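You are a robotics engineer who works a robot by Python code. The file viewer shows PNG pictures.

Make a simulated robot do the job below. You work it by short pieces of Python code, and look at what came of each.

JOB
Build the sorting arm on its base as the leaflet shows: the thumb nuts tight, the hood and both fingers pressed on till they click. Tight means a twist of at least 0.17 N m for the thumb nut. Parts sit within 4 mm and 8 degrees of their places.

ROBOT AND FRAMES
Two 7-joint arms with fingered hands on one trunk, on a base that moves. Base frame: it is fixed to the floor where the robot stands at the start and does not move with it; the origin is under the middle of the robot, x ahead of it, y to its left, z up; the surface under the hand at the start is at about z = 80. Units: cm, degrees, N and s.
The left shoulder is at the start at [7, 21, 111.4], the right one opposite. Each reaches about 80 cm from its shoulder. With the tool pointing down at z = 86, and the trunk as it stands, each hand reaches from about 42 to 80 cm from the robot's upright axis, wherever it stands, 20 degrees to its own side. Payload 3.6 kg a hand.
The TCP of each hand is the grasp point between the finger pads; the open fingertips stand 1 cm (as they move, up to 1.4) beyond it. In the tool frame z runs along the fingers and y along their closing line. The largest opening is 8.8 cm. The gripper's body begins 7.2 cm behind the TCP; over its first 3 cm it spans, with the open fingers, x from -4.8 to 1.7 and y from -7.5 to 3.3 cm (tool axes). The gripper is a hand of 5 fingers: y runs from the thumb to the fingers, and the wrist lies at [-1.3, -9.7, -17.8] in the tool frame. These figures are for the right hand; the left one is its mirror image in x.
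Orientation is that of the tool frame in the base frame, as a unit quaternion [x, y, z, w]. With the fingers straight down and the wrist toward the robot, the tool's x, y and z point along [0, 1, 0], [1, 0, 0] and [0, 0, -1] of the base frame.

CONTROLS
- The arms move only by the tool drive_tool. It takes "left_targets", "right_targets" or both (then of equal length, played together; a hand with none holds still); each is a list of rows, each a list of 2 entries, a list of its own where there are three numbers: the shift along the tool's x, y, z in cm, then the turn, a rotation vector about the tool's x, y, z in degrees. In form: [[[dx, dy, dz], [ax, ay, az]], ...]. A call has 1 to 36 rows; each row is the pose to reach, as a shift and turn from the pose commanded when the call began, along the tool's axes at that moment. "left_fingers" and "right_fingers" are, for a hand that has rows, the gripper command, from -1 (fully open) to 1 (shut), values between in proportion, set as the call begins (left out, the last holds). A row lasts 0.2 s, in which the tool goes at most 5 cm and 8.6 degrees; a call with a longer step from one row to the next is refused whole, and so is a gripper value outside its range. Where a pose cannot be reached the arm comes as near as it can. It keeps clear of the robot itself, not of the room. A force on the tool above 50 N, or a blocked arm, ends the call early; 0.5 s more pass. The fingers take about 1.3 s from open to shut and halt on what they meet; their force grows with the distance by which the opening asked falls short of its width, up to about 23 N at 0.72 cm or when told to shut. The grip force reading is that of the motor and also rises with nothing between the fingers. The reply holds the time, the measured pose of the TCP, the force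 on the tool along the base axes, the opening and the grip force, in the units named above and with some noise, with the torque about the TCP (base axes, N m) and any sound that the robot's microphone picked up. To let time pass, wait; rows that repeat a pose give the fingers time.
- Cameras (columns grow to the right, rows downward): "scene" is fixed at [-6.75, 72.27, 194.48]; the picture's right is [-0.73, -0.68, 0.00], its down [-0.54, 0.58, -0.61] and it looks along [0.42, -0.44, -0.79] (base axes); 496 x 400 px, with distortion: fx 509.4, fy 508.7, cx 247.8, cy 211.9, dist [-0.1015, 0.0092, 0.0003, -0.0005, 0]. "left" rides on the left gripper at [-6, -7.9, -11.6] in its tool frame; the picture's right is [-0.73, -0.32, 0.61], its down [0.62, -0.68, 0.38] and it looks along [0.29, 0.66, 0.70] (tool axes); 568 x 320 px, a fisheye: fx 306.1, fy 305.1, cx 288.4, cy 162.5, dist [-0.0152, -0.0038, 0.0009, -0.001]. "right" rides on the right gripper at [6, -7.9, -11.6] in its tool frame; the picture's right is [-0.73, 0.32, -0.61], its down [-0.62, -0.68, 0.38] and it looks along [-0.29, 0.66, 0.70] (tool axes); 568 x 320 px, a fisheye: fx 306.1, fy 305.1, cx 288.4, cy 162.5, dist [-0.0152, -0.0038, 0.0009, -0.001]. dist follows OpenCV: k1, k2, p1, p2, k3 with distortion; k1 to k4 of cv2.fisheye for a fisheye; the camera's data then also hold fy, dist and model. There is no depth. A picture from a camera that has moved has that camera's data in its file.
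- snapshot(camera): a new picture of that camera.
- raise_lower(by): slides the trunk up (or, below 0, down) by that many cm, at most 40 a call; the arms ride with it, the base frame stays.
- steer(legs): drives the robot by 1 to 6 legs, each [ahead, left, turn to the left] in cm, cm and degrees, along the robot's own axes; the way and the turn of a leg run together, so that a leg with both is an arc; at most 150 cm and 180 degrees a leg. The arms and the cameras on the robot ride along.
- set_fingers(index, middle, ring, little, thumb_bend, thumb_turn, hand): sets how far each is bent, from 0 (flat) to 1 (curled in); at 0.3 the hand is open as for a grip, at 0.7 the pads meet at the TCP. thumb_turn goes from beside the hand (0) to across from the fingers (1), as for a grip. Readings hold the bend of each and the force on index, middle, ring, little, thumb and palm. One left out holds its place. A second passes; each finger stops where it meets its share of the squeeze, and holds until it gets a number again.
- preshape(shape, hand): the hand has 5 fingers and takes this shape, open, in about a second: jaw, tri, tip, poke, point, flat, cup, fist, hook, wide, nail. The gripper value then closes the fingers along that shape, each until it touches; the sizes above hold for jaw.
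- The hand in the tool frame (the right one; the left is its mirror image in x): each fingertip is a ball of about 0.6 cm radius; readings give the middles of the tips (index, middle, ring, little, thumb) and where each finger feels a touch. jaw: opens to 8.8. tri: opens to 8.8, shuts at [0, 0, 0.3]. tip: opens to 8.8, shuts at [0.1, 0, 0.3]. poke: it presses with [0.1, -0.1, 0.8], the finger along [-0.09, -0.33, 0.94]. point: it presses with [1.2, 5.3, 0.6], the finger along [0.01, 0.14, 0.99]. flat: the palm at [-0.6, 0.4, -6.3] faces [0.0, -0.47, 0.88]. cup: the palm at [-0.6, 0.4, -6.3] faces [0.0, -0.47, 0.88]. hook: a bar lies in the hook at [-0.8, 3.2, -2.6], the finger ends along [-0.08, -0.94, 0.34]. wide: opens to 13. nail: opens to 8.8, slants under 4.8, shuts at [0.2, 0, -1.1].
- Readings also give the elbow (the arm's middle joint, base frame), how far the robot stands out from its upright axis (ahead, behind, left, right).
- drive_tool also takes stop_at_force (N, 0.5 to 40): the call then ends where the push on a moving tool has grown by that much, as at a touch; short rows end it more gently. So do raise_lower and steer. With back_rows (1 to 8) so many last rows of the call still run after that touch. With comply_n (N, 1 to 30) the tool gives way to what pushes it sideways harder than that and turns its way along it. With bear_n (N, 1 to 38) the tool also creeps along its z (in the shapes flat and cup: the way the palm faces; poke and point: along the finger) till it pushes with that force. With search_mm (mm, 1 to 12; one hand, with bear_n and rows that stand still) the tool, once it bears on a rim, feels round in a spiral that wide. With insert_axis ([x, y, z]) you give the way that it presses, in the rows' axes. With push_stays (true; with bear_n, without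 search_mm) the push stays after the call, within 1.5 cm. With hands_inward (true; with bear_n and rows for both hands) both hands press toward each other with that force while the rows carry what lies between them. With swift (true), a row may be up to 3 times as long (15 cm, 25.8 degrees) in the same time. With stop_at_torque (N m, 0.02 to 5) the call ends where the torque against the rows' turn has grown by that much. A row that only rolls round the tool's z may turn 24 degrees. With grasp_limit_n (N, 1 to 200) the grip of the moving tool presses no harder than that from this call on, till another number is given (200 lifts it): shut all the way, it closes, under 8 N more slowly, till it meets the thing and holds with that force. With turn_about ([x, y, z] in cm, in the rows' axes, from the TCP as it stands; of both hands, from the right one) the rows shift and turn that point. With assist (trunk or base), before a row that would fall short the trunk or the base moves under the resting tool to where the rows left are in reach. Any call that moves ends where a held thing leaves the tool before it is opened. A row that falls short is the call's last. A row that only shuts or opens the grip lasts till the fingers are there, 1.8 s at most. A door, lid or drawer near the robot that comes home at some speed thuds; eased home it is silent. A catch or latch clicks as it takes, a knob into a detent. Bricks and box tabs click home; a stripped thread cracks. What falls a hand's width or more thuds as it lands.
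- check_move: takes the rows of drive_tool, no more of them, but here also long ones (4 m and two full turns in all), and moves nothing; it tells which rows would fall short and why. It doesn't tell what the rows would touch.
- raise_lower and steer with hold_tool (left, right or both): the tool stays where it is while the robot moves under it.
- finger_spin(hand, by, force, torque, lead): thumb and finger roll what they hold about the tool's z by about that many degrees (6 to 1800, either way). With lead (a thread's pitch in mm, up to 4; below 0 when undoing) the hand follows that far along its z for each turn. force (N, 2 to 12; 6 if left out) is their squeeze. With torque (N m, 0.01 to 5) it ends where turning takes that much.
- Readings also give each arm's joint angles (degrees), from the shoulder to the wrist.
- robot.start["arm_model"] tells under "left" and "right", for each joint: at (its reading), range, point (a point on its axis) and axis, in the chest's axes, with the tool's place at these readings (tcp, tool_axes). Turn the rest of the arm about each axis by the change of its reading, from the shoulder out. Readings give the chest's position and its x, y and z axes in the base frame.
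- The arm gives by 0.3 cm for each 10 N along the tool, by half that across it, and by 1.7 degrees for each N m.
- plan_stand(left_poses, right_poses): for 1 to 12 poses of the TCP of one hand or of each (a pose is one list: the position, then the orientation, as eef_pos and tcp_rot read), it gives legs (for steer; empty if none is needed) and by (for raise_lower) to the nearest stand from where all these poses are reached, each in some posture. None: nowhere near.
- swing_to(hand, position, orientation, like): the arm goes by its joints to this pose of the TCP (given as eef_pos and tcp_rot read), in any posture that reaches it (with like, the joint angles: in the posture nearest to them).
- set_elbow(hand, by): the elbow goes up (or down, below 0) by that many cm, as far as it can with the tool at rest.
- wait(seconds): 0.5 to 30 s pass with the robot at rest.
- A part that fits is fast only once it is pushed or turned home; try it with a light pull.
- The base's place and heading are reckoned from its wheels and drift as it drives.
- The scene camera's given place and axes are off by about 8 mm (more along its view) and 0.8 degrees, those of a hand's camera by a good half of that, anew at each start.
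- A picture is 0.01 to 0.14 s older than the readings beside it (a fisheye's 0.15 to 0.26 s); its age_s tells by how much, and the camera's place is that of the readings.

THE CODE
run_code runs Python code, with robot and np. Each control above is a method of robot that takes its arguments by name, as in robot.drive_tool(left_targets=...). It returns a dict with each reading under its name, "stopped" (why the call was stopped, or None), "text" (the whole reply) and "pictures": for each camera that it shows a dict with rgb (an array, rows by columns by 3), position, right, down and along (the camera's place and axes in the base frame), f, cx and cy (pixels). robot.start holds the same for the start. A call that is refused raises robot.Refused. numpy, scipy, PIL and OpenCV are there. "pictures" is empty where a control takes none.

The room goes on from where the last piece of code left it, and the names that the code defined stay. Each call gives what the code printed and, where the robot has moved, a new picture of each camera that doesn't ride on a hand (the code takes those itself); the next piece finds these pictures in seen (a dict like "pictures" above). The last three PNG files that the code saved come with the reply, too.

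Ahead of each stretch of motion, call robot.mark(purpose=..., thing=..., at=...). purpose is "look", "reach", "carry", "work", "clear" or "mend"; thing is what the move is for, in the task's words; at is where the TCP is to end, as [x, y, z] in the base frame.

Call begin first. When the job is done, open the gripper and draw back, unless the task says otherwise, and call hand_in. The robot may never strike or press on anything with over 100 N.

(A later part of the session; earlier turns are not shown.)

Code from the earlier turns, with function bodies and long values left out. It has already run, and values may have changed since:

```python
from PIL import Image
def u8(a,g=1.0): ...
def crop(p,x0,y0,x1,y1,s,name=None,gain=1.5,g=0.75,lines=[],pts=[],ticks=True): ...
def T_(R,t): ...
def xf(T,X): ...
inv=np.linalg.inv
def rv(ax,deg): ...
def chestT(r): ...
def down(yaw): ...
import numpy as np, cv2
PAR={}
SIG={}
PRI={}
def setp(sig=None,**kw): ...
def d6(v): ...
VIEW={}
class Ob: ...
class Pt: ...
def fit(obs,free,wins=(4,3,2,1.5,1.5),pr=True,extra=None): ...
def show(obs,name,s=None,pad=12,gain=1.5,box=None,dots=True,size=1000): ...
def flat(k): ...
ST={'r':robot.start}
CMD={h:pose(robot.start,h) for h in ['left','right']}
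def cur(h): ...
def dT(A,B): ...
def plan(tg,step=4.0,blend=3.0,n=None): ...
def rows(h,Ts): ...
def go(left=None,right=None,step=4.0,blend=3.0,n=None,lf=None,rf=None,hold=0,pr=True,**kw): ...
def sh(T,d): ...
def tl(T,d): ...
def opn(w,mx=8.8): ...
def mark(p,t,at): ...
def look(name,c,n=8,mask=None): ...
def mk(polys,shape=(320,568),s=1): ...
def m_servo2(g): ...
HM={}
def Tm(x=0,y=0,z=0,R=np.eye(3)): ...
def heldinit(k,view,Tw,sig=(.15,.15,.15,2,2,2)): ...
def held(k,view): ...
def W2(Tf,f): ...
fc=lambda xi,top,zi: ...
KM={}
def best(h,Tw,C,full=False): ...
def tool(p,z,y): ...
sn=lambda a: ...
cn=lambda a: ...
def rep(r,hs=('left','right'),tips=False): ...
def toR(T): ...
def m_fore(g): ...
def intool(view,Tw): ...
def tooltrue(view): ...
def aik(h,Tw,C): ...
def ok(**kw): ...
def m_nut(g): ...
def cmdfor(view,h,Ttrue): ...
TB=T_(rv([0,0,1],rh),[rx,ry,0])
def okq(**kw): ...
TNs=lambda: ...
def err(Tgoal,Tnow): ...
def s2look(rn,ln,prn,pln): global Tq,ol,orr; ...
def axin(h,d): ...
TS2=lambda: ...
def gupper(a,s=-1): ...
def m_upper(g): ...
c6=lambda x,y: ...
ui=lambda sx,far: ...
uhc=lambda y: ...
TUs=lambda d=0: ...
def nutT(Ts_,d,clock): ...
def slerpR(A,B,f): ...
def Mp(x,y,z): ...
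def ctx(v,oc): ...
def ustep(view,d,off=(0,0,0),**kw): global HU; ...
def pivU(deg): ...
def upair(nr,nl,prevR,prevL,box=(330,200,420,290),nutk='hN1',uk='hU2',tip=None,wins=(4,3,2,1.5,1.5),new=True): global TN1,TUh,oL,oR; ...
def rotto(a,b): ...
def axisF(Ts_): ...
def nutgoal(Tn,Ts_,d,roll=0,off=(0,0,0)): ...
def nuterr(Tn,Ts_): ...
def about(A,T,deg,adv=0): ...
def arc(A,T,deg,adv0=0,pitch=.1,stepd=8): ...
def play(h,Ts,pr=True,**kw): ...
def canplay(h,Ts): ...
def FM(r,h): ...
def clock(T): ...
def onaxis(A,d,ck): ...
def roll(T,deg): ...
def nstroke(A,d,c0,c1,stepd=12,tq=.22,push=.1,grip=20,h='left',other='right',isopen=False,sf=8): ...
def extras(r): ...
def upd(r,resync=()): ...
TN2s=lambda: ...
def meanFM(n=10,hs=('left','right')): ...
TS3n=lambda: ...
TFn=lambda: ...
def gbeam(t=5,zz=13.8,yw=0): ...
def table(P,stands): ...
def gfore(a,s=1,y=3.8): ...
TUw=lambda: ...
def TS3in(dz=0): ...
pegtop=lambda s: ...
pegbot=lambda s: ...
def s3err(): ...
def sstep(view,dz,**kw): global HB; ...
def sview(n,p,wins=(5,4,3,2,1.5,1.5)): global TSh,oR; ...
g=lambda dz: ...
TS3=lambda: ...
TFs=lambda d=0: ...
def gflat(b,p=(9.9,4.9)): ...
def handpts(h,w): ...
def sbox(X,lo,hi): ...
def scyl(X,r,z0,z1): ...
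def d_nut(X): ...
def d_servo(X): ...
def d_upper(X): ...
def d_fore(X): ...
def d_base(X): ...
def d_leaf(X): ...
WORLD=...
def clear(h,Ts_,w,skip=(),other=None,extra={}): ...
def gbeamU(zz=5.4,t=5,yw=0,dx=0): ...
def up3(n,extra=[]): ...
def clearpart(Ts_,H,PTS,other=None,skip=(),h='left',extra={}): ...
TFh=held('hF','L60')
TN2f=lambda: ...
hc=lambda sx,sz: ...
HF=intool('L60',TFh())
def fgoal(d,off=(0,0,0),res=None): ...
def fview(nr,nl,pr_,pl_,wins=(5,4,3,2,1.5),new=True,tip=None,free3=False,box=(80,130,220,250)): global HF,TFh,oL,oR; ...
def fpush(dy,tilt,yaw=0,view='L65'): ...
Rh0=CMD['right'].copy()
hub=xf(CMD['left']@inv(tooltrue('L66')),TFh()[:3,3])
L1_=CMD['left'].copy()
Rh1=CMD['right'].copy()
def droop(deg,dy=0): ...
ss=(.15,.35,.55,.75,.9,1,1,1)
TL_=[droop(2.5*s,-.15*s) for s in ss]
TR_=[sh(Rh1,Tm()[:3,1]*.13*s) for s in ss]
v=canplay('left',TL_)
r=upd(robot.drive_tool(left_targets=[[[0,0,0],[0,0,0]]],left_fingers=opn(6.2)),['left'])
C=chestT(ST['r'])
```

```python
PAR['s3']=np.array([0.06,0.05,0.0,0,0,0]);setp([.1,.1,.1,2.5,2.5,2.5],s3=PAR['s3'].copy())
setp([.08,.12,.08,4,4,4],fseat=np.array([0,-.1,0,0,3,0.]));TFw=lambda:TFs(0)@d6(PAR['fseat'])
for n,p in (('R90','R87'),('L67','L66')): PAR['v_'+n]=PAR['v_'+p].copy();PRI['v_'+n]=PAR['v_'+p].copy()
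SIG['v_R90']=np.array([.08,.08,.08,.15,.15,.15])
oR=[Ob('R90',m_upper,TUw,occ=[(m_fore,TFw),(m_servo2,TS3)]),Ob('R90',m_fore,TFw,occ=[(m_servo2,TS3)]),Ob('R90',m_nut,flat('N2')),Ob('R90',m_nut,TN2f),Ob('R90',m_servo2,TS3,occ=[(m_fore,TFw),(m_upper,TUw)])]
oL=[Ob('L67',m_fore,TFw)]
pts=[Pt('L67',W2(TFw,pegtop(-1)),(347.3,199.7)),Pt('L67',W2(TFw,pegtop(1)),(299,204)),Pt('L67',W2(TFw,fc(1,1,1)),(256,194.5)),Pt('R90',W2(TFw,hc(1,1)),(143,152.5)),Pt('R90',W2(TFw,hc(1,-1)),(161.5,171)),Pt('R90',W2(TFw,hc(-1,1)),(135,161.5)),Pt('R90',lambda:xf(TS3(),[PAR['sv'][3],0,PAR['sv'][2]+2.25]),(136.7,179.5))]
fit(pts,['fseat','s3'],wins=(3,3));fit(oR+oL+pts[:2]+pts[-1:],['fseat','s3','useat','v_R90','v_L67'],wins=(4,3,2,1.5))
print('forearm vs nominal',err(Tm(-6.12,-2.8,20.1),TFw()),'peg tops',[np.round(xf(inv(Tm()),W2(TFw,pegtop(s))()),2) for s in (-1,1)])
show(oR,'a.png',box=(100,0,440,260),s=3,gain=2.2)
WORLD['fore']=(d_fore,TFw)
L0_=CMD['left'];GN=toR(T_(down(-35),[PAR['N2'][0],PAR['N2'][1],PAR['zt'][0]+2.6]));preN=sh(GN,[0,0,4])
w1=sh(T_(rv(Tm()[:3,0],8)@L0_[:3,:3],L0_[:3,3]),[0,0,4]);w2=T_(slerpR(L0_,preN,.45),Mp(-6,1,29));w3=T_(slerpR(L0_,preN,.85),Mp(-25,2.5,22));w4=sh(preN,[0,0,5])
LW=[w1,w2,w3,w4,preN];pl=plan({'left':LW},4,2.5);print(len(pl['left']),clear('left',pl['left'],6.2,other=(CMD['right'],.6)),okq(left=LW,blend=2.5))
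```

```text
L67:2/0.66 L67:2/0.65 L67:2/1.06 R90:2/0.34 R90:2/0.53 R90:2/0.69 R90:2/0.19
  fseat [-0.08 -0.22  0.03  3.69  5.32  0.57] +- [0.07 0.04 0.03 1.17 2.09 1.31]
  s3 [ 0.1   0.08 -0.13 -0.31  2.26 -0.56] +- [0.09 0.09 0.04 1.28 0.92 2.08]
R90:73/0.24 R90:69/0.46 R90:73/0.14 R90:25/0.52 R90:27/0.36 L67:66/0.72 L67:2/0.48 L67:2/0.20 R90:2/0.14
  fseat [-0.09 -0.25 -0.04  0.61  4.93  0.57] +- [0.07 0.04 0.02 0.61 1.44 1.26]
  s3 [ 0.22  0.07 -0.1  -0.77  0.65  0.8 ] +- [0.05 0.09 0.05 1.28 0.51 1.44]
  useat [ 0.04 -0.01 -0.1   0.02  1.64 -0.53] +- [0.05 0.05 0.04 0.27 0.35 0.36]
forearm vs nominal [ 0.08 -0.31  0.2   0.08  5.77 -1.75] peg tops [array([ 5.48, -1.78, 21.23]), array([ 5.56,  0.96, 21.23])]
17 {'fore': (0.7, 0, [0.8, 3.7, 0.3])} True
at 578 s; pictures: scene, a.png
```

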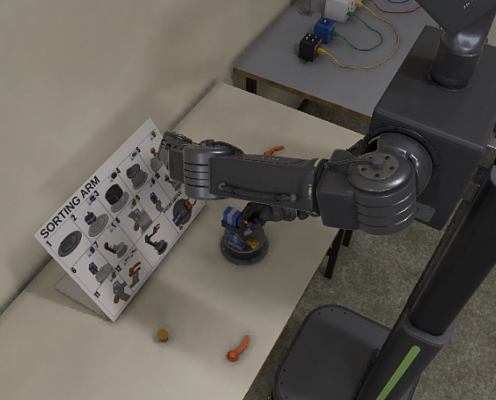

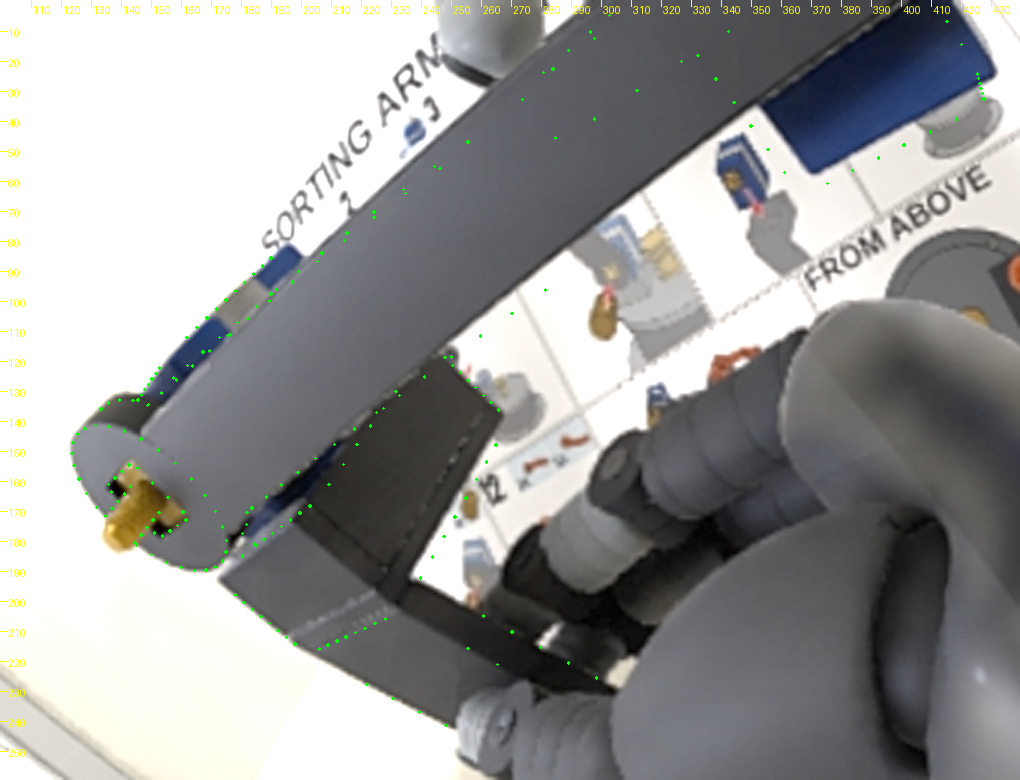

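```python
mark('reach','thumb nut',preN)
r=go(left=LW,blend=2.5,hold=1);print(FM(r,'right'))
look('L68','left',mask=HM['leftO']);look('R91','right',mask=HM['rightB'])
SIG['v_L68']=np.array([.2,.2,.2,.3,.3,.3]);setp([.3,.3,.001],N2=PAR['N2'].copy())
o=[Ob('L68',m_nut,flat('N2'))];fit(o,['v_L68','N2'],wins=(8,6,4,3,2,1.5));print(PAR['v_L68'],intool('L68',flat('N2')())[:3,3])
show(o,'a.png',box=(280,170,420,300),s=6);crop(VIEW['R91'],100,110,240,230,6,'c.png',gain=1.6,g=.6)
```

```text
left pos [40.06 49.19 86.86] z [-0.  0. -1.] yaw -35.0 F [0.2, -0.8, -0.7] M [0.01, 0.03, 0.01] w 6.13 gf 0.0 q [47, 66, -98, 78, 147, -19, -91] dcmd [-0.03  0.09  0.06  0.32 -0.01  0.09]
(array([ 0.4, -0.7,  0. ]), array([-0.  , -0.01,  0.01]))
L68:65/0.33
  N2 [40.59 49.09  0.  ] +- [0.18 0.18 0.  ]
[ 0.04 -0.   -0.09  0.04  0.03 -0.05] [0.23 0.09 6.74]
at 582 s; pictures: scene, a.png, c.png
```

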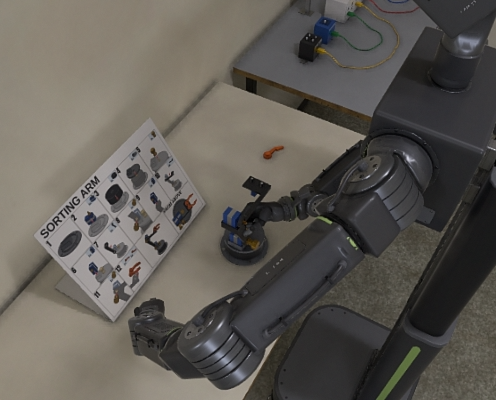

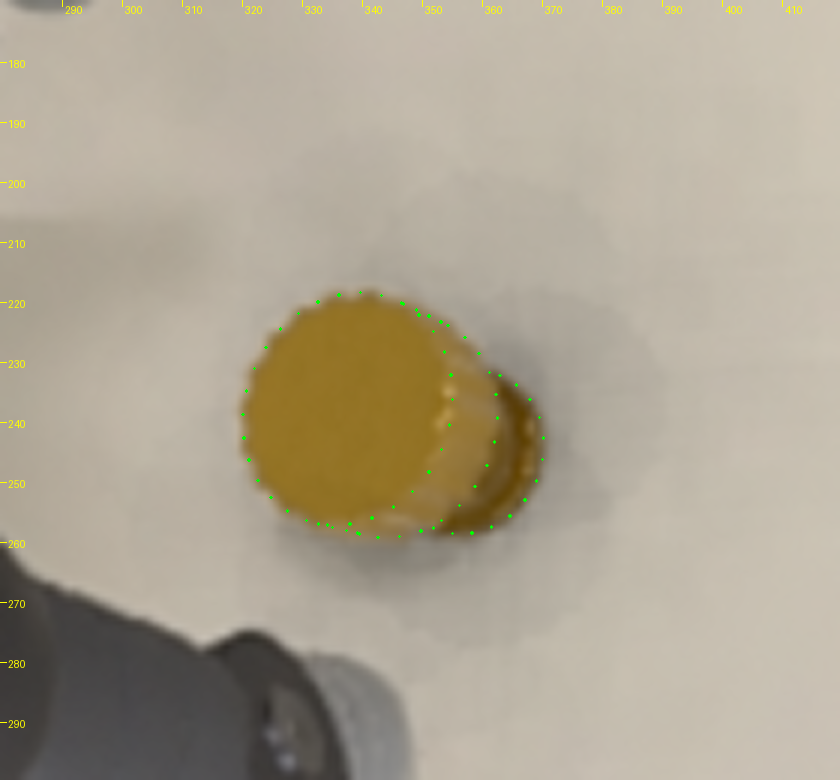

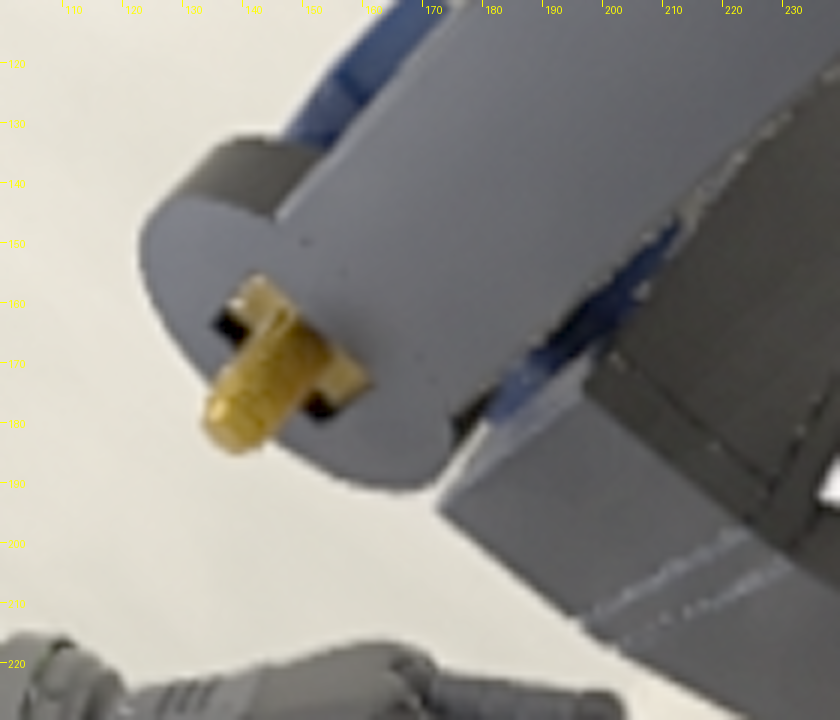

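```python
Tn=flat('N2')();G=cmdfor('L68','left',T_(down(-35),Tn[:3,3]+np.array([0,0,2.58]))@T_(np.eye(3),[0,.1,0]))
mark('reach','thumb nut',G)
r=go(left=[sh(G,[0,0,1.5]),G],step=1.6,blend=.7,lf=opn(3.9),hold=1,stop_at_force=5)
look('L69','left',mask=HM['leftO']);PAR['v_L69']=PAR['v_L68'].copy();PRI['v_L69']=PAR['v_L68'].copy();SIG['v_L69']=np.array([.2,.2,.2,.2,.2,.2])
o=[Ob('L69',m_nut,flat('N2'))];fit(o,['v_L69'],wins=(6,4,3,2,1.5));p=intool('L69',flat('N2')())[:3,3];print(p)
show(o,'a.png',box=(250,160,380,290),s=6)
if abs(p[0])<.25 and abs(p[1]+.1)<.3 and abs(p[2]-2.58)<.25:
    r=upd(robot.drive_tool(left_targets=[[[0,0,0],[0,0,0]]],left_fingers=1.0,grasp_limit_n=12));rep(r,['left'],tips=True)
    look('L70','left',mask=HM['leftN']);PAR['v_L70']=PAR['v_L69'].copy();heldinit('hN3','L70',flat('N2')(),(.25,.25,.15,4,4,.001))
    TN3=held('hN3','L70');o=[Ob('L70',m_nut,TN3)];fit(o,['hN3'],wins=(5,4,3,2,1.5));show(o,'b.png',box=(250,160,380,290),s=6);HN=intool('L70',TN3());print(HN[:3,3],HN[:3,2])
```

```text
left pos [40.39 49.18 82.71] z [ 0.01  0.   -1.  ] yaw -35.0 F [0.0, 0.5, -0.4] M [0.03, 0.02, 0.0] w 3.92 gf 0.1 q [32, 59, -79, 66, 141, -24, -94] dcmd [-0.08  0.2   0.05  0.17  0.28  0.06]
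L69:65/0.33
[ 0.   -0.3   2.68]
left pos [40.38 49.2  82.7 ] z [ 0.01  0.   -1.  ] yaw -35.0 F [-0.03, 0.02, 0.15] M [0.03, -0.02, -0.04] w 1.53 gf 8.9 q [32, 59, -79, 66, 141, -24, -94] dcmd [-0.07  0.18  0.06  0.17  0.28  0.06]
  touch [[-0.57, 0.86, 0.4], [0.64, 0.92, 0.32], None, None, [0.02, -1.27, 0.29]] [4.4, 2.6, 0.1, 0.0, 7.7, 0.0]
  tips [[-0.79, 1.29, 0.48], [0.87, 1.14, 0.27], [2.09, -0.67, -4.91], [3.08, -0.77, -5.3], [0.05, -1.7, 0.35]]
L70:43/0.35
  hN3 [-0.03  0.01  0.04 -0.59  1.08  0.  ] +- [0.05 0.02 0.07 0.66 0.7  0.  ]
[-0.02 -0.3   2.64] [ 0.02  0.01 -1.  ]
at 586 s; pictures: scene, a.png, b.png
```

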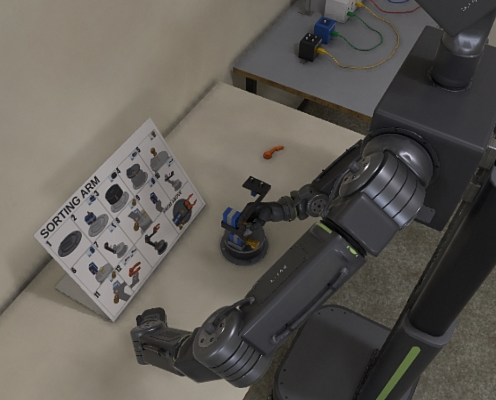

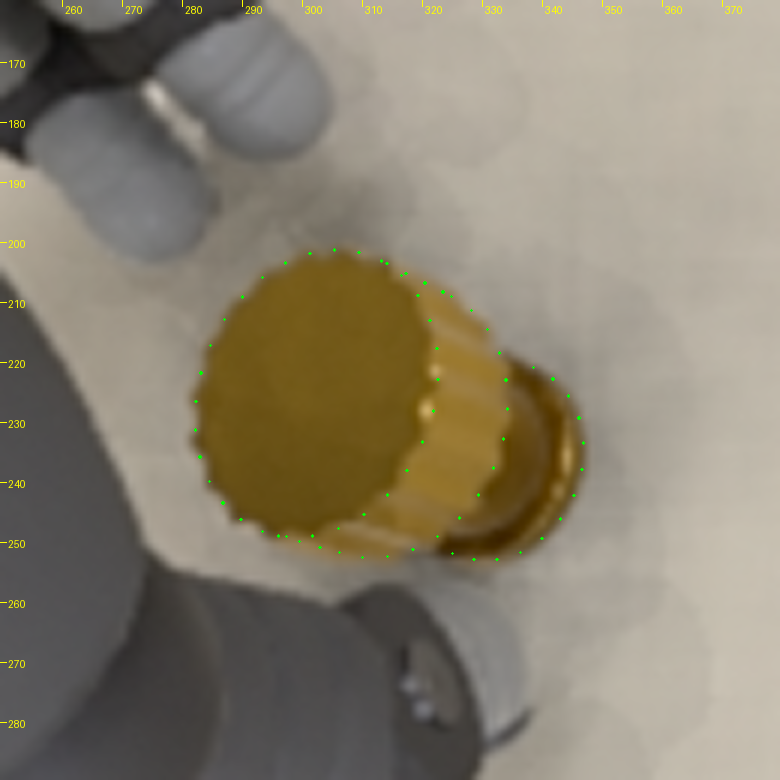

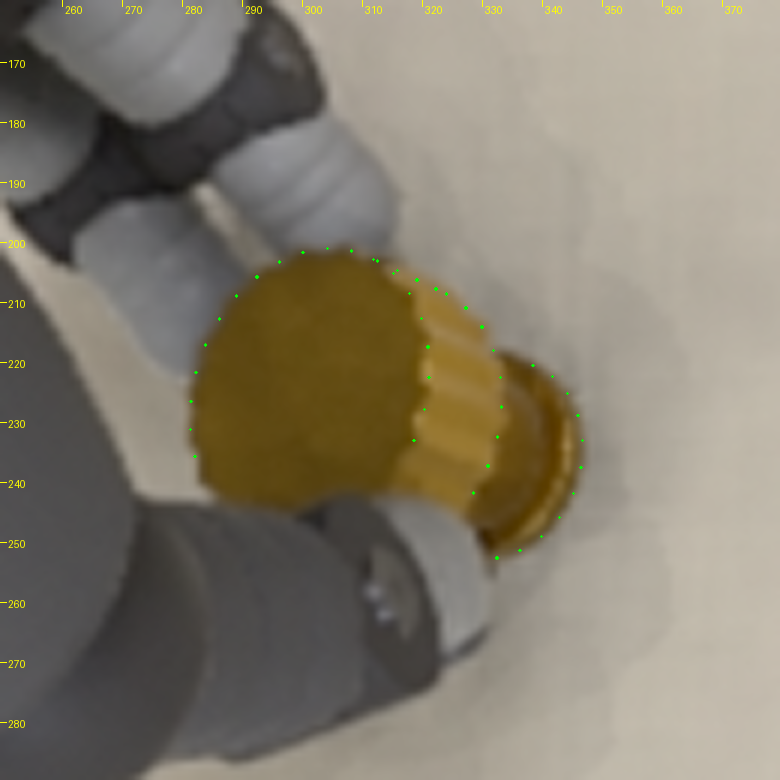

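```python
C=chestT(ST['r'])
for c in (-170,-150,-120,-90,-60,-45,-30,-20,0):
    s=aik('left',toR(nutT(TS3(),2.8,c)),C);Q,m,E=s
    out=[]
    for sel in (Q[:,5]<0,Q[:,5]>0):
        mm=np.where(sel,m,-99);i=mm.argmax();out.append((int(mm[i]),np.round(Q[i]).astype(int).tolist()))
    print(c,out)
def chkrows(h,Ts_):
    r=robot.check_move(**{h+'_targets':rows(h,Ts_)});return r['text']
L0_=CMD['left']
for c0 in (-150,-135):
    TN_=toR(nutT(TS3(),5.2,c0))
    LW=[sh(L0_,[0,0,5]),T_(slerpR(L0_,TN_,.55),Mp(-20,-6,17)),tl(TN_,[0,0,-3]),TN_]
    pl=plan({'left':LW},4.5,2.5,n=20)['left']
    Ts_=pl+[toR(nutT(TS3(),2.8,c)) for c in range(c0,11,10)][:16]
    print(c0,chkrows('left',Ts_)[:600])
```

```text
-170 [(7, [-23, 18, -35, 86, -155, -74, 141]), (11, [-30, 3, -15, 86, 1, 70, -21])]
-150 [(13, [-20, 29, -44, 92, -151, -67, 121]), (19, [-31, 11, -18, 92, -2, 62, -35])]
-120 [(25, [-14, 44, -55, 103, -138, -52, 88]), (36, [-28, 33, -34, 103, 17, 44, -73])]
-90 [(28, [-24, 45, -42, 116, -133, -25, 58]), (28, [-37, 27, -20, 116, -19, 19, -65])]
-60 [(17, [-37, 31, -24, 126, -6, -9, -102]), (17, [-32, 38, -32, 126, 134, 13, 123])]
-45 [(12, [-33, 34, -31, 130, -26, -24, -93]), (12, [-30, 37, -35, 130, 148, 26, 96])]
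-30 [(5, [-28, 35, -39, 131, -33, -40, -98]), (5, [-28, 35, -39, 131, 147, 40, 82])]
-20 [(3, [-24, 35, -45, 132, -36, -51, -102]), (3, [-24, 35, -45, 132, 144, 51, 78])]
0 [(3, [-16, 33, -55, 130, -43, -69, -114]), (3, [-16, 33, -55, 130, 137, 69, 66])]
-150 left hand would fall short: row 16, 17, 18, 19, 20, 21, 22, 23, 24, 25, 26, 27, 28, 29, 30, 31, 32, 33, 34, 35, 36 (row 16: the arm would meet the robot's body; short by 1.1 cm and 3.0 degrees; another posture of the arm reaches the last pose; with assist the robot looks for a place from which the rows are in reach)
left fingertips at the last pose, as now bent (base frame): [[37.8, 22.1, 99.3], [38.0, 20.5, 99.4], [33.2, 18.2, 101.2], [32.9, 17.1, 101.3], [37.9, 21.2, 102.3]]
-135 left hand would fall short: row 16, 17, 18, 19, 20, 21, 22, 23, 24, 25, 26, 27, 28, 29, 30, 31, 32, 33, 34, 35 (row 16: the arm would meet the robot's body; short by 1.7 cm and 5.0 degrees; another posture of the arm reaches the last pose; with assist the robot looks for a place from which the rows are in reach)
left fingertips at the last pose, as now bent (base frame): [[37.8, 22.2, 99.4], [38.0, 20.6, 99.3], [33.2, 18.1, 101.1], [32.9, 17.0, 101.1], [37.9, 21.1, 102.3]]
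at 586 s; pictures: scene
```

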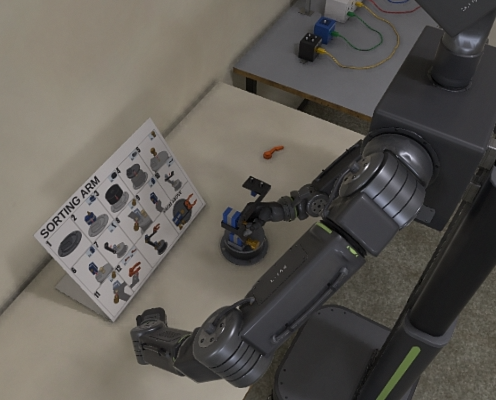

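```python
TFl=lambda:Tm(-5.85,-3.0,20.15,rv([0,1,0],2)@rv([0,0,1],-1.7))
def gbox(t=25,yw=0,F=None,p=(10.74,3.0,-1.0)):
    z=rv([0,0,1],yw)@np.array([-cn(t),0,sn(t)]);return (F or TFl)()@tool(np.array(p)-.28*z,z,rv([0,0,1],yw)@np.array([0,1,0]))
def gboxL(t=20,F=None,p=(10.74,3.0,-1.2)):
    z=np.array([0,cn(t),sn(t)]);return (F or TFl)()@tool(np.array(p)-.28*z,z,[1,0,0])
P={}
for c in (-170,-150,-90,-45,0,30): P['n%d'%c]=('left',nutT(TS3(),2.8,c))
P['box25']=('right',gbox(25));P['box10']=('right',gbox(10));P['boxL20']=('left',gboxL(20))
P['pkL']=('left',T_(down(-79),[25,41.3,82]));P['ptL']=('left',TFl()@tool([11.3,1.7,3],[0,0,-1],[1,0,0]))
P['pkR']=('right',T_(down(80),[61.7,-12.5,82]));P['ptR']=('right',TFl()@tool([11.3,4.4,3],[0,0,-1],[-1,0,0]))
table(P,[(0,0,0),(4,0,0),(8,0,0),(12,0,0),(8,-5,0),(12,-5,0),(8,0,-6),(8,0,-12),(4,0,-12),(0,0,-12)])
```

```text
stand              n-170   n-150    n-90    n-45      n0     n30   box25   box10  boxL20     pkL     ptL     pkR     ptR
(0, 0, 0)             11      19      28      12       3       3      24      43      38      48      31      46      35
(4, 0, 0)             14      22      31      17       7       5      23      42      39      45      40      20      42
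(8, 0, 0)             16      24      34      21      12      11      20      40      40      41      40     -99      42
(12, 0, 0)            18      26      39      26      19      11      14      37      39      37      38     -99      40
(8, -5, 0)            16      22      35      21      18      11      21      41      42      35      40     -99      43
(12, -5, 0)           18      24      40      26      23      16      12      37      41      30      37     -99      40
(8, 0, -6)            27      35      21      10       5       0      35      52      43      40      39      27      40
(8, 0, -12)           25      28      10       0      -1      -4      38      46      37      36      37      38      37
(4, 0, -12)           24      24       5      -4      -6      -6      38      39      31      39      31      42      35
(0, 0, -12)           22      21       2      -9      -8     -10      38      33      26      34      22      45      26
at 586 s; pictures: none, as the robot has not moved
```

```python
AM=robot.start['arm_model'];print(type(AM['left']),AM['left'].keys() if isinstance(AM['left'],dict) else '')
def fk(h,q,C):
    m=AM[h];J=m['joints'] if 'joints' in m else None;T=np.eye(4)
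    for j,qq in zip(J,q):
        R=rv(j['axis'],qq-j['at']);p=np.array(j['point']);T=T@T_(R,p-R@p)
    return C@T@KM[h]['T0']
print(dT(cur('left'),fk('left',ST['r']['left_joint angles'],C)))
def swingpath(h,Ta,qa_like,Tb,qb_like,n=16):
    def pick(T,like):
        Q,m,E=aik(h,T,C);i=(np.abs(Q-like).sum(1)+1e3*(m<2)).argmin();return Q[i]
    qa=pick(Ta,qa_like);qb=pick(Tb,qb_like);return [fk(h,qa+(qb-qa)*s,C) for s in np.linspace(0,1,n)],qa,qb
TA=sh(CMD['left'],[0,0,8]);TB=sh(toR(nutT(TS3(),8,-150)),-Tm()[:3,0]*3)
pth,qa,qb=swingpath('left',TA,np.array(ST['r']['left_joint angles']),TB,np.array([-31,11,-18,95,-2,62,-35]));print(qa,qb)
for T in pth: print(np.round(xf(inv(Tm()),T[:3,3]),1),np.round(Tm()[:3,:3].T@T[:3,2],1))
print(clear('left',pth,2,other=(CMD['right'],.6)))
```

```text
<class 'dict'> dict_keys(['at', 'range', 'point', 'axis', 'slides', 'tcp', 'tool_axes'])
Traceback (most recent call last):
  File "code182", line 7, in <module>
    print(dT(cur('left'),fk('left',ST['r']['left_joint angles'],C)))
                         ~~^^^^^^^^^^^^^^^^^^^^^^^^^^^^^^^^^^^^^^^
  File "code182", line 4, in fk
    for j,qq in zip(J,q):
                ~~~^^^^^
TypeError: 'NoneType' object is not iterable
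at 586 s; pictures: none, as the robot has not moved
```

```python
def fk(h,q,C):
    m=AM[h];T=np.eye(4)
    for ax,p,at,qq in zip(m['axis'],m['point'],m['at'],q):
        R=rv(ax,qq-at);p=np.array(p);T=T@T_(R,p-R@p)
    return C@T@KM[h]['T0']
print(dT(cur('left'),fk('left',ST['r']['left_joint angles'],C)))
def swingpath(h,Ta,qa_like,Tb,qb_like,n=16):
    def pick(T,like):
        Q,m,E=aik(h,T,C);i=(np.abs(Q-like).sum(1)+1e3*(m<2)).argmin();return Q[i]
    qa=pick(Ta,qa_like);qb=pick(Tb,qb_like);return [fk(h,qa+(qb-qa)*s,C) for s in np.linspace(0,1,n)],qa,qb
TA=sh(CMD['left'],[0,0,8]);TB=sh(toR(nutT(TS3(),8,-150)),-Tm()[:3,0]*3)
pth,qa,qb=swingpath('left',TA,np.array(ST['r']['left_joint angles']),TB,np.array([-31,11,-18,95,-2,62,-35]));print(qa,qb)
for T in pth: print(np.round(xf(inv(Tm()),T[:3,3]),1),np.round(Tm()[:3,:3].T@T[:3,2],1))
print(clear('left',pth,2,other=(CMD['right'],.6)))
# or by rows, through a nearer clock angle first
for c1 in (-60,-90):
  for c0 in (-160,):
    T1=toR(nutT(TS3(),8,c1));TN_=toR(nutT(TS3(),5.2,c0))
    LW=[sh(L0_,[0,0,5]),T_(slerpR(L0_,T1,.8),Mp(-20,-6,17)),sh(T1,-Tm()[:3,0]*6),TN_]
    pl=plan({'left':LW},4.5,2.5,n=20)['left'];Ts_=pl+[toR(nutT(TS3(),2.8,c)) for c in range(c0,-29,10)][:16]
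    print(c1,c0,chkrows('left',Ts_)[:300])
```

```text
[-0.01 -0.12 -0.24  0.01  0.02 -0.11]
[ 36.87  71.07 -79.36  83.65 126.31 -24.04 -74.18] [-39.35  15.86 -16.68  94.58   0.7   67.83 -35.87]
[-33.    3.3  10.6] [ 0.  0. -1.]
[-30.6   4.2   8.7] [-0.   0.1 -1. ]
[-27.9   5.    7.3] [-0.   0.2 -1. ]
[-25.1   5.6   6.4] [-0.   0.3 -1. ]
[-22.3   6.1   6. ] [-0.   0.4 -0.9]
[-19.6   6.3   6.2] [-0.   0.5 -0.9]
[-17.1   6.1   6.8] [ 0.   0.6 -0.8]
[-15.    5.7   7.9] [ 0.   0.7 -0.7]
[-13.3   4.9   9.3] [ 0.1  0.8 -0.7]
[-12.1   3.7  10.9] [ 0.1  0.8 -0.6]
[-11.2   2.2  12.7] [ 0.1  0.9 -0.5]
[-10.7   0.2  14.4] [ 0.1  0.9 -0.4]
[-10.4  -2.1  16.2] [ 0.   1.  -0.3]
[-10.1  -4.8  17.8] [ 0.   1.  -0.2]
[-9.9 -7.8 19.3] [ 0.   1.  -0.1]
[ -9.5 -11.2  20.5] [ 0.  1. -0.]
{'upper': (-0.2, 11, [-1.0, 3.3, -3.9]), 'servo3': (0.1, 11, [-0.9, 3.1, -3.1]), 'fore': (-0.2, 12, [-0.9, 2.9, -2.3]), 'hand': (2.9, 11, [-0.9, 2.8, -1.5], [0.8, 0.9, 0.3])}
-60 -160 every row is in reach
left fingertips at the last pose, as now bent (base frame): [[37.9, 21.3, 99.1], [38.1, 20.0, 100.0], [33.1, 18.7, 102.2], [32.8, 17.8, 102.8], [37.7, 22.0, 102.1]]
-90 -160 every row is in reach
left fingertips at the last pose, as now bent (base frame): [[37.9, 21.3, 99.1], [38.1, 20.0, 100.0], [33.1, 18.7, 102.2], [32.8, 17.8, 102.8], [37.7, 22.0, 102.1]]
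at 586 s; pictures: scene
```

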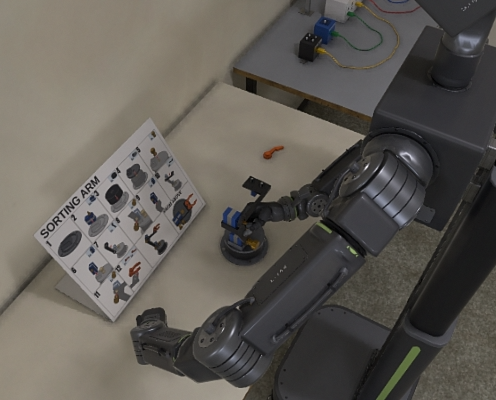

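```python
T1=toR(nutT(TS3(),8,-90));TN_=toR(nutT(TS3(),5.4,-160))
LW=[sh(L0_,[0,0,5]),T_(slerpR(L0_,T1,.8),Mp(-20,-7,17)),sh(T1,-Tm()[:3,0]*6),TN_]
pl=plan({'left':LW},4.0,2.5)['left'];print(len(pl),clear('left',pl,2,other=(CMD['right'],.6)),clearpart(pl,HN,np.array([[0,0,0,.95],[0,0,2.2,1.2]]),other=(CMD['right'],.6)))
v=chkrows('left',pl+[toR(nutT(TS3(),2.8,c)) for c in range(-160,-29,13)][:36-len(pl)]);print(v[:200])
if 'every row' in v:
    mark('carry','thumb nut',TN_)
    r=play('left',pl+[pl[-1]]);print(FM(r,'right'),r['left_elbow'])
    look('R92','right',mask=HM['rightB']);look('L71','left',mask=HM['leftN'])
    Image.fromarray(u8(VIEW['R92']['rgb']*1.8,.7)).resize((1136,640),Image.BICUBIC).save('a.png');Image.fromarray(u8(VIEW['L71']['rgb']*1.8,.7)).resize((1136,640),Image.BICUBIC).save('b.png')
```

```text
28 {} {'table': (0.4, 0, [0.0, 0.0, 0.0]), 'upper': (2.5, 27, [0.0, 0.0, 0.0]), 'servo3': (0.7, 27, [0.0, 0.0, 0.0]), 'fore': (1.6, 27, [0.0, 0.0, 0.0])}
every row is in reach
left fingertips at the last pose, as now bent (base frame): [[38.1, 20.4, 99.4], [38.1, 19.8, 100.9], [32.8, 20.0, 102.9], [32.4, 19.6, 103.8], [37.6, 22.8, 101.3]]
left pos [ 35.1   20.56 100.7 ] z [ 0.98  0.19 -0.01] yaw -77.5 F [0.0, 0.6, 0.2] M [0.0, -0.01, 0.03] w 1.5 gf 11.3 q [-22, 27, -46, 90, 30, 75, -54] dcmd [-0.22  0.11  0.15 -0.11 -0.11  0.28]
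  touch [[-0.58, 0.84, 0.36], [0.61, 0.86, 0.22], None, None, [0.17, -1.28, 0.31]] [7.4, 5.5, 0.0, 0.1, 11.8, 0.1]
(array([0.2, 0.4, 0.1]), array([ 0.01, -0.02,  0.01])) [-1.39, 35.04, 111.11]
at 594 s; pictures: scene, a.png, b.png
```

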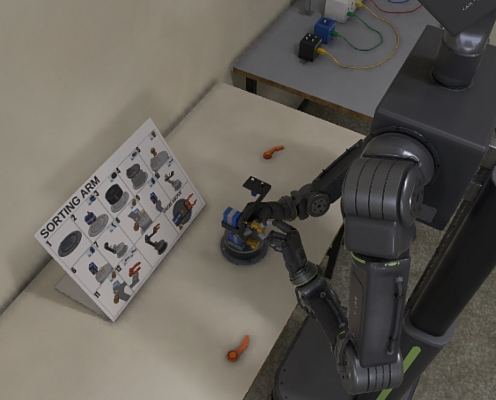

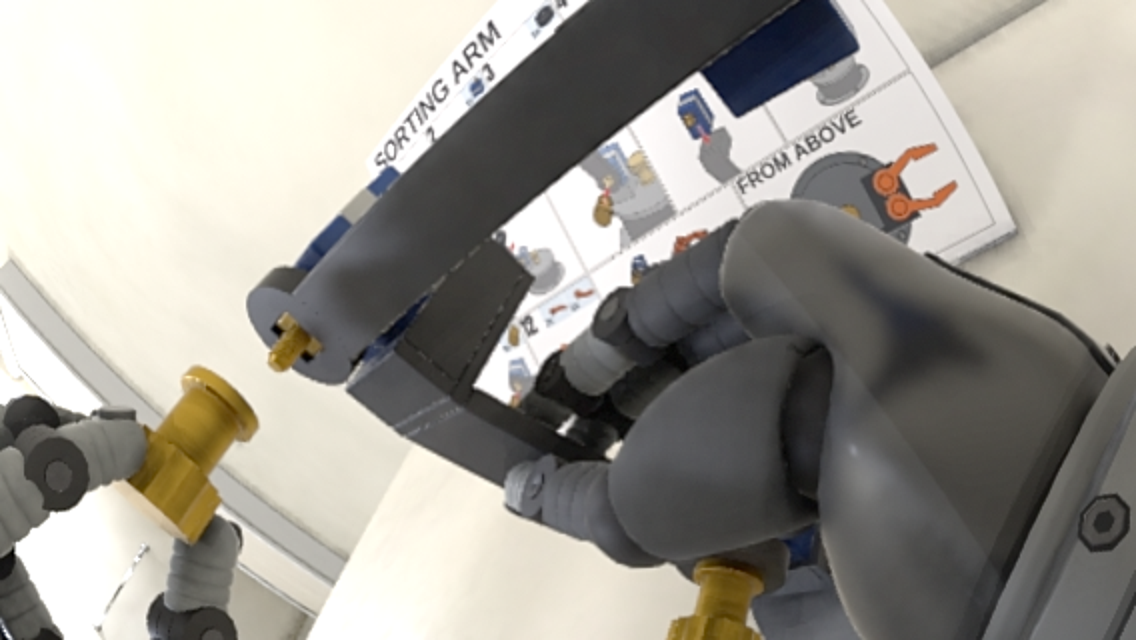

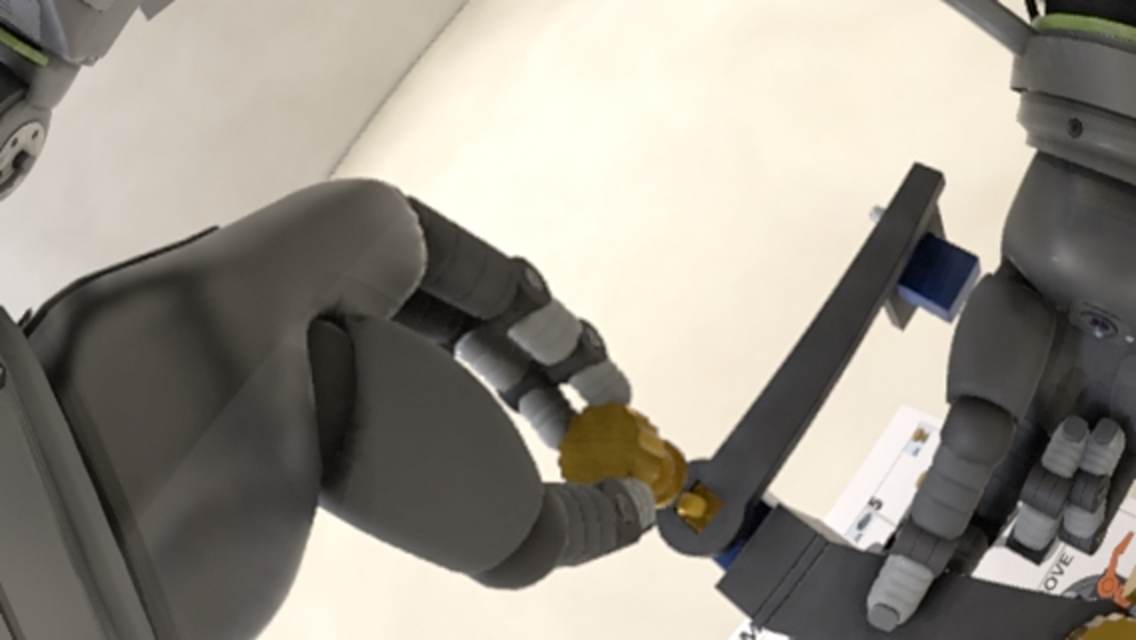

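```python
mR92=HM['rightB']|mk([[(0,390),(130,400),(152,430),(128,480),(90,500),(50,640),(0,640)],[(172,542),(215,512),(245,530),(240,640),(140,640)]],s=2)
mL71=HM['leftN']|mk([[(940,0),(1136,0),(1136,600),(940,580),(905,635),(865,620),(885,550),(945,400),(955,320),(1000,260),(1010,50)]],s=2)
def nview(nr,nl,pr_,pl_,wins=(5,4,3,2,1.5),new=True,pts=lambda:[],mR=None,mL=None,boxR=(50,120,210,280),boxL=(270,180,400,300)):
    global TN3,oR,oL,HN
    if new: look(nr,'right');look(nl,'left')
    VIEW[nr]['mask']=mR92 if mR is None else mR;VIEW[nl]['mask']=mL71 if mL is None else mL
    SIG['v_'+nr]=np.array([.08,.08,.08,.15,.15,.15]);SIG['v_'+nl]=np.array([.25,.25,.25,.35,.35,.35])
    if pr_: PAR['v_'+nr]=PAR['v_'+pr_].copy();PRI['v_'+nr]=PAR['v_'+pr_].copy()
    if pl_: PAR['v_'+nl]=PAR['v_'+pl_].copy();PRI['v_'+nl]=PAR['v_'+pl_].copy()
    TN3=held('hN3',nl);parts=[(m_upper,TUw),(m_fore,TFw),(m_servo2,TS3),(m_nut,TN3),(m_nut,TN2f)]
    mkob=lambda v:[Ob(v,m,T,occ=[p for p in parts if p[1] is not T]) for m,T in parts]
    oR=mkob(nr);oL=mkob(nl)[:4];P_=pts();free=['hN3','v_'+nl,'v_'+nr,'useat','s3','fseat']
    if P_: fit(P_,free,wins=(3,),pr=False)
    fit(oR+oL+P_,free,wins=wins)
    HN=intool(nl,TN3());print('nut in tool',HN[:3,3],HN[:3,2],'err',nuterr(TN3(),TS3()))
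    show(oR,'a.png',box=boxR,s=6,gain=2);show(oL,'b.png',box=boxL,s=8,gain=2)
tip3=lambda:xf(TS3(),[PAR['sv'][3],0,PAR['sv'][2]+2.25])
setp([.08,.1,.08,3,3,3],fseat=np.array([0,-.15,0,0,2.5,0.]));setp([.1,.1,.1,2.5,2.5,2.5],s3=np.array([.08,.05,0,0,0,-1.5]))
nview('R92','L71','R87',None,new=False,pts=lambda:[Pt('R92',tip3,(137,181.5)),Pt('L71',tip3,(343.5,252.5))],wins=(7,5,4,3,2,1.5))
show(oL,'c.png',box=(270,60,568,320),s=3,gain=2)
```

```text
R92:63/0.31 R92:85/0.33 R92:27/0.39 R92:42/0.34 R92:27/0.37 L71:47/0.24 L71:137/0.35 L71:14/0.27 L71:37/0.59 R92:2/0.39 L71:2/0.81
  hN3 [ 0.13  0.17  0.04  2.53 -0.68  0.  ] +- [0.03 0.02 0.04 0.46 0.59 0.  ]
  useat [ 0.04 -0.08 -0.01  0.03  0.45 -1.21] +- [0.06 0.06 0.06 0.21 0.2  0.29]
  s3 [ 0.12 -0.01 -0.1   0.18 -0.54 -1.82] +- [0.03 0.04 0.03 0.49 0.42 1.07]
  fseat [ 0.01 -0.33 -0.   -1.06  1.98  0.17] +- [0.02 0.03 0.01 0.49 1.06 0.46]
nut in tool [ 0.2  -0.27  2.64] [-0.04  0.02 -1.  ] err [ 0.34 -2.66  0.44 -1.08  0.    2.06]
at 594 s; pictures: a.png, b.png, c.png
```

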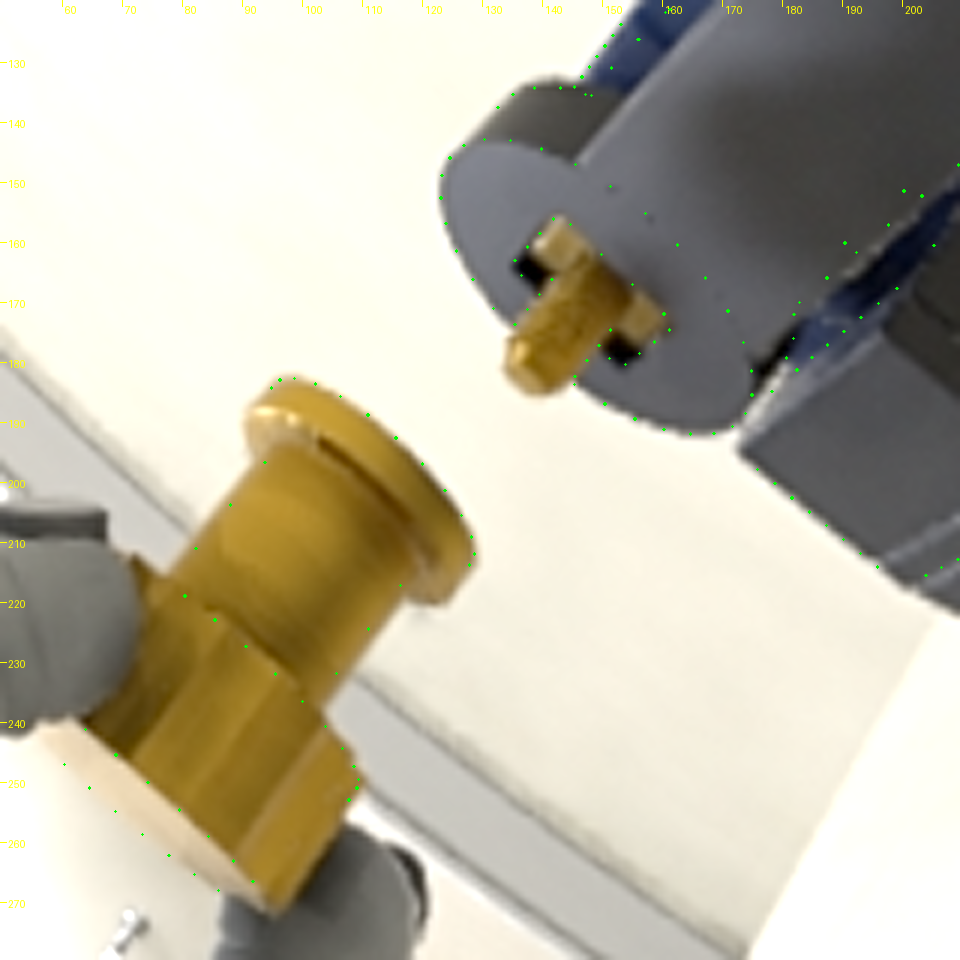

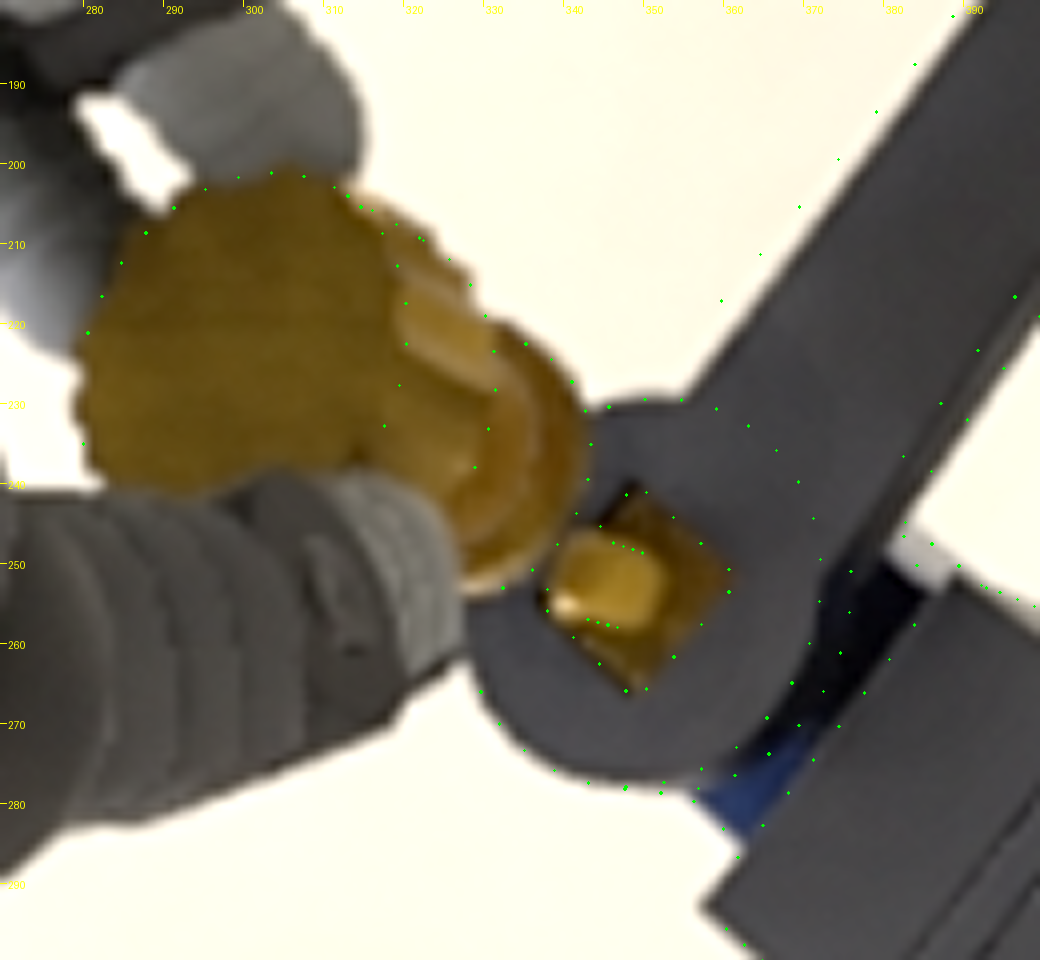

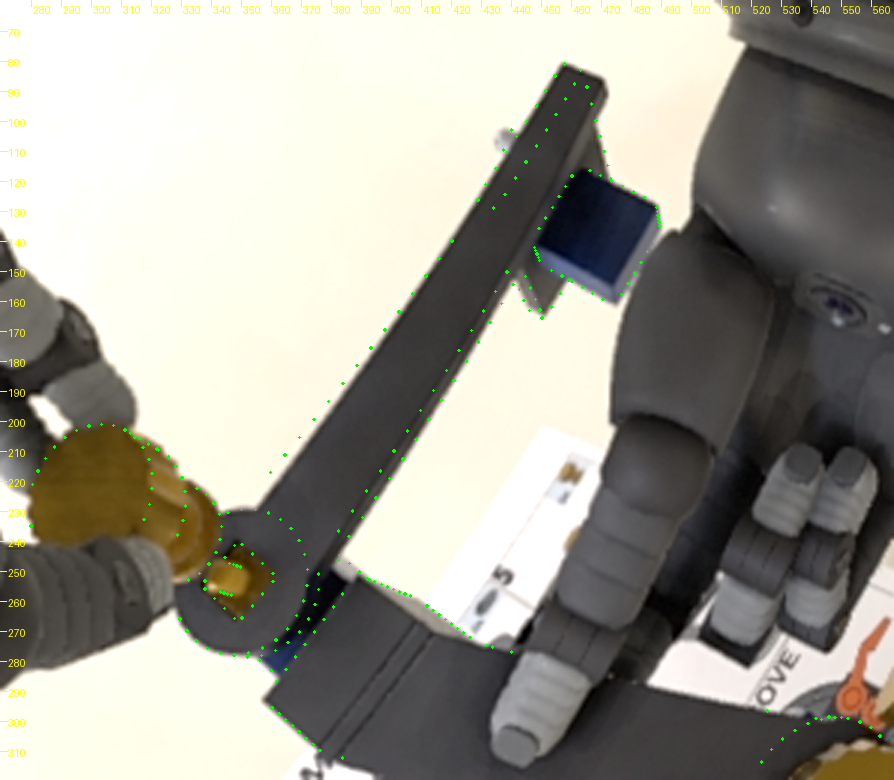

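```python
T=cmdfor('L71','left',nutgoal(TN3(),TS3(),1.55,0)@inv(HN))
mark('carry','thumb nut',T)
if ok(left=T): r=go(left=T,n=4,hold=2,stop_at_force=3)
mR93=HM['rightB']|mk([[(0,370),(150,365),(178,405),(150,455),(110,480),(70,640),(0,640)],[(195,520),(238,488),(270,505),(260,640),(160,640)]],s=2)
nview('R93','L72','R92','L71',mR=mR93)
```

```text
left pos [ 35.96  21.3  100.21] z [0.99 0.16 0.01] yaw -82.0 F [-0.33, 0.02, 0.19] M [-0.01, -0.01, 0.01] w 1.42 gf 12.4 q [-22, 26, -42, 88, 26, 74, -48] dcmd [-0.12  0.06  0.05 -0.05  0.25  0.35]
  touch [[-0.6, 0.86, 0.41], [0.53, 0.93, 0.29], None, None, [0.01, -1.27, 0.34]] [8.1, 6.0, 0.0, 0.1, 11.5, 0.0]
R93:67/0.29 R93:87/0.37 R93:26/0.39 R93:45/0.30 R93:28/0.32 L72:35/0.41 L72:122/0.41 L72:6/0.47 L72:41/0.59
  hN3 [0.07 0.08 0.04 1.94 0.73 0.  ] +- [0.03 0.02 0.05 0.49 0.52 0.  ]
  useat [ 0.01 -0.04 -0.02 -0.14  0.73 -0.74] +- [0.07 0.07 0.06 0.23 0.25 0.31]
  s3 [ 0.11  0.09  0.03  1.69 -0.34 -0.61] +- [0.04 0.04 0.07 0.94 0.48 1.24]
  fseat [-0.01 -0.22 -0.01 -0.3   3.08 -1.9 ] +- [0.06 0.07 0.02 0.53 1.24 0.92]
nut in tool [ 0.09 -0.27  2.64] [-0.02  0.03 -1.  ] err [-0.1  -1.41 -0.13 -0.8  -0.   -2.65]
at 595 s; pictures: scene, a.png, b.png
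```

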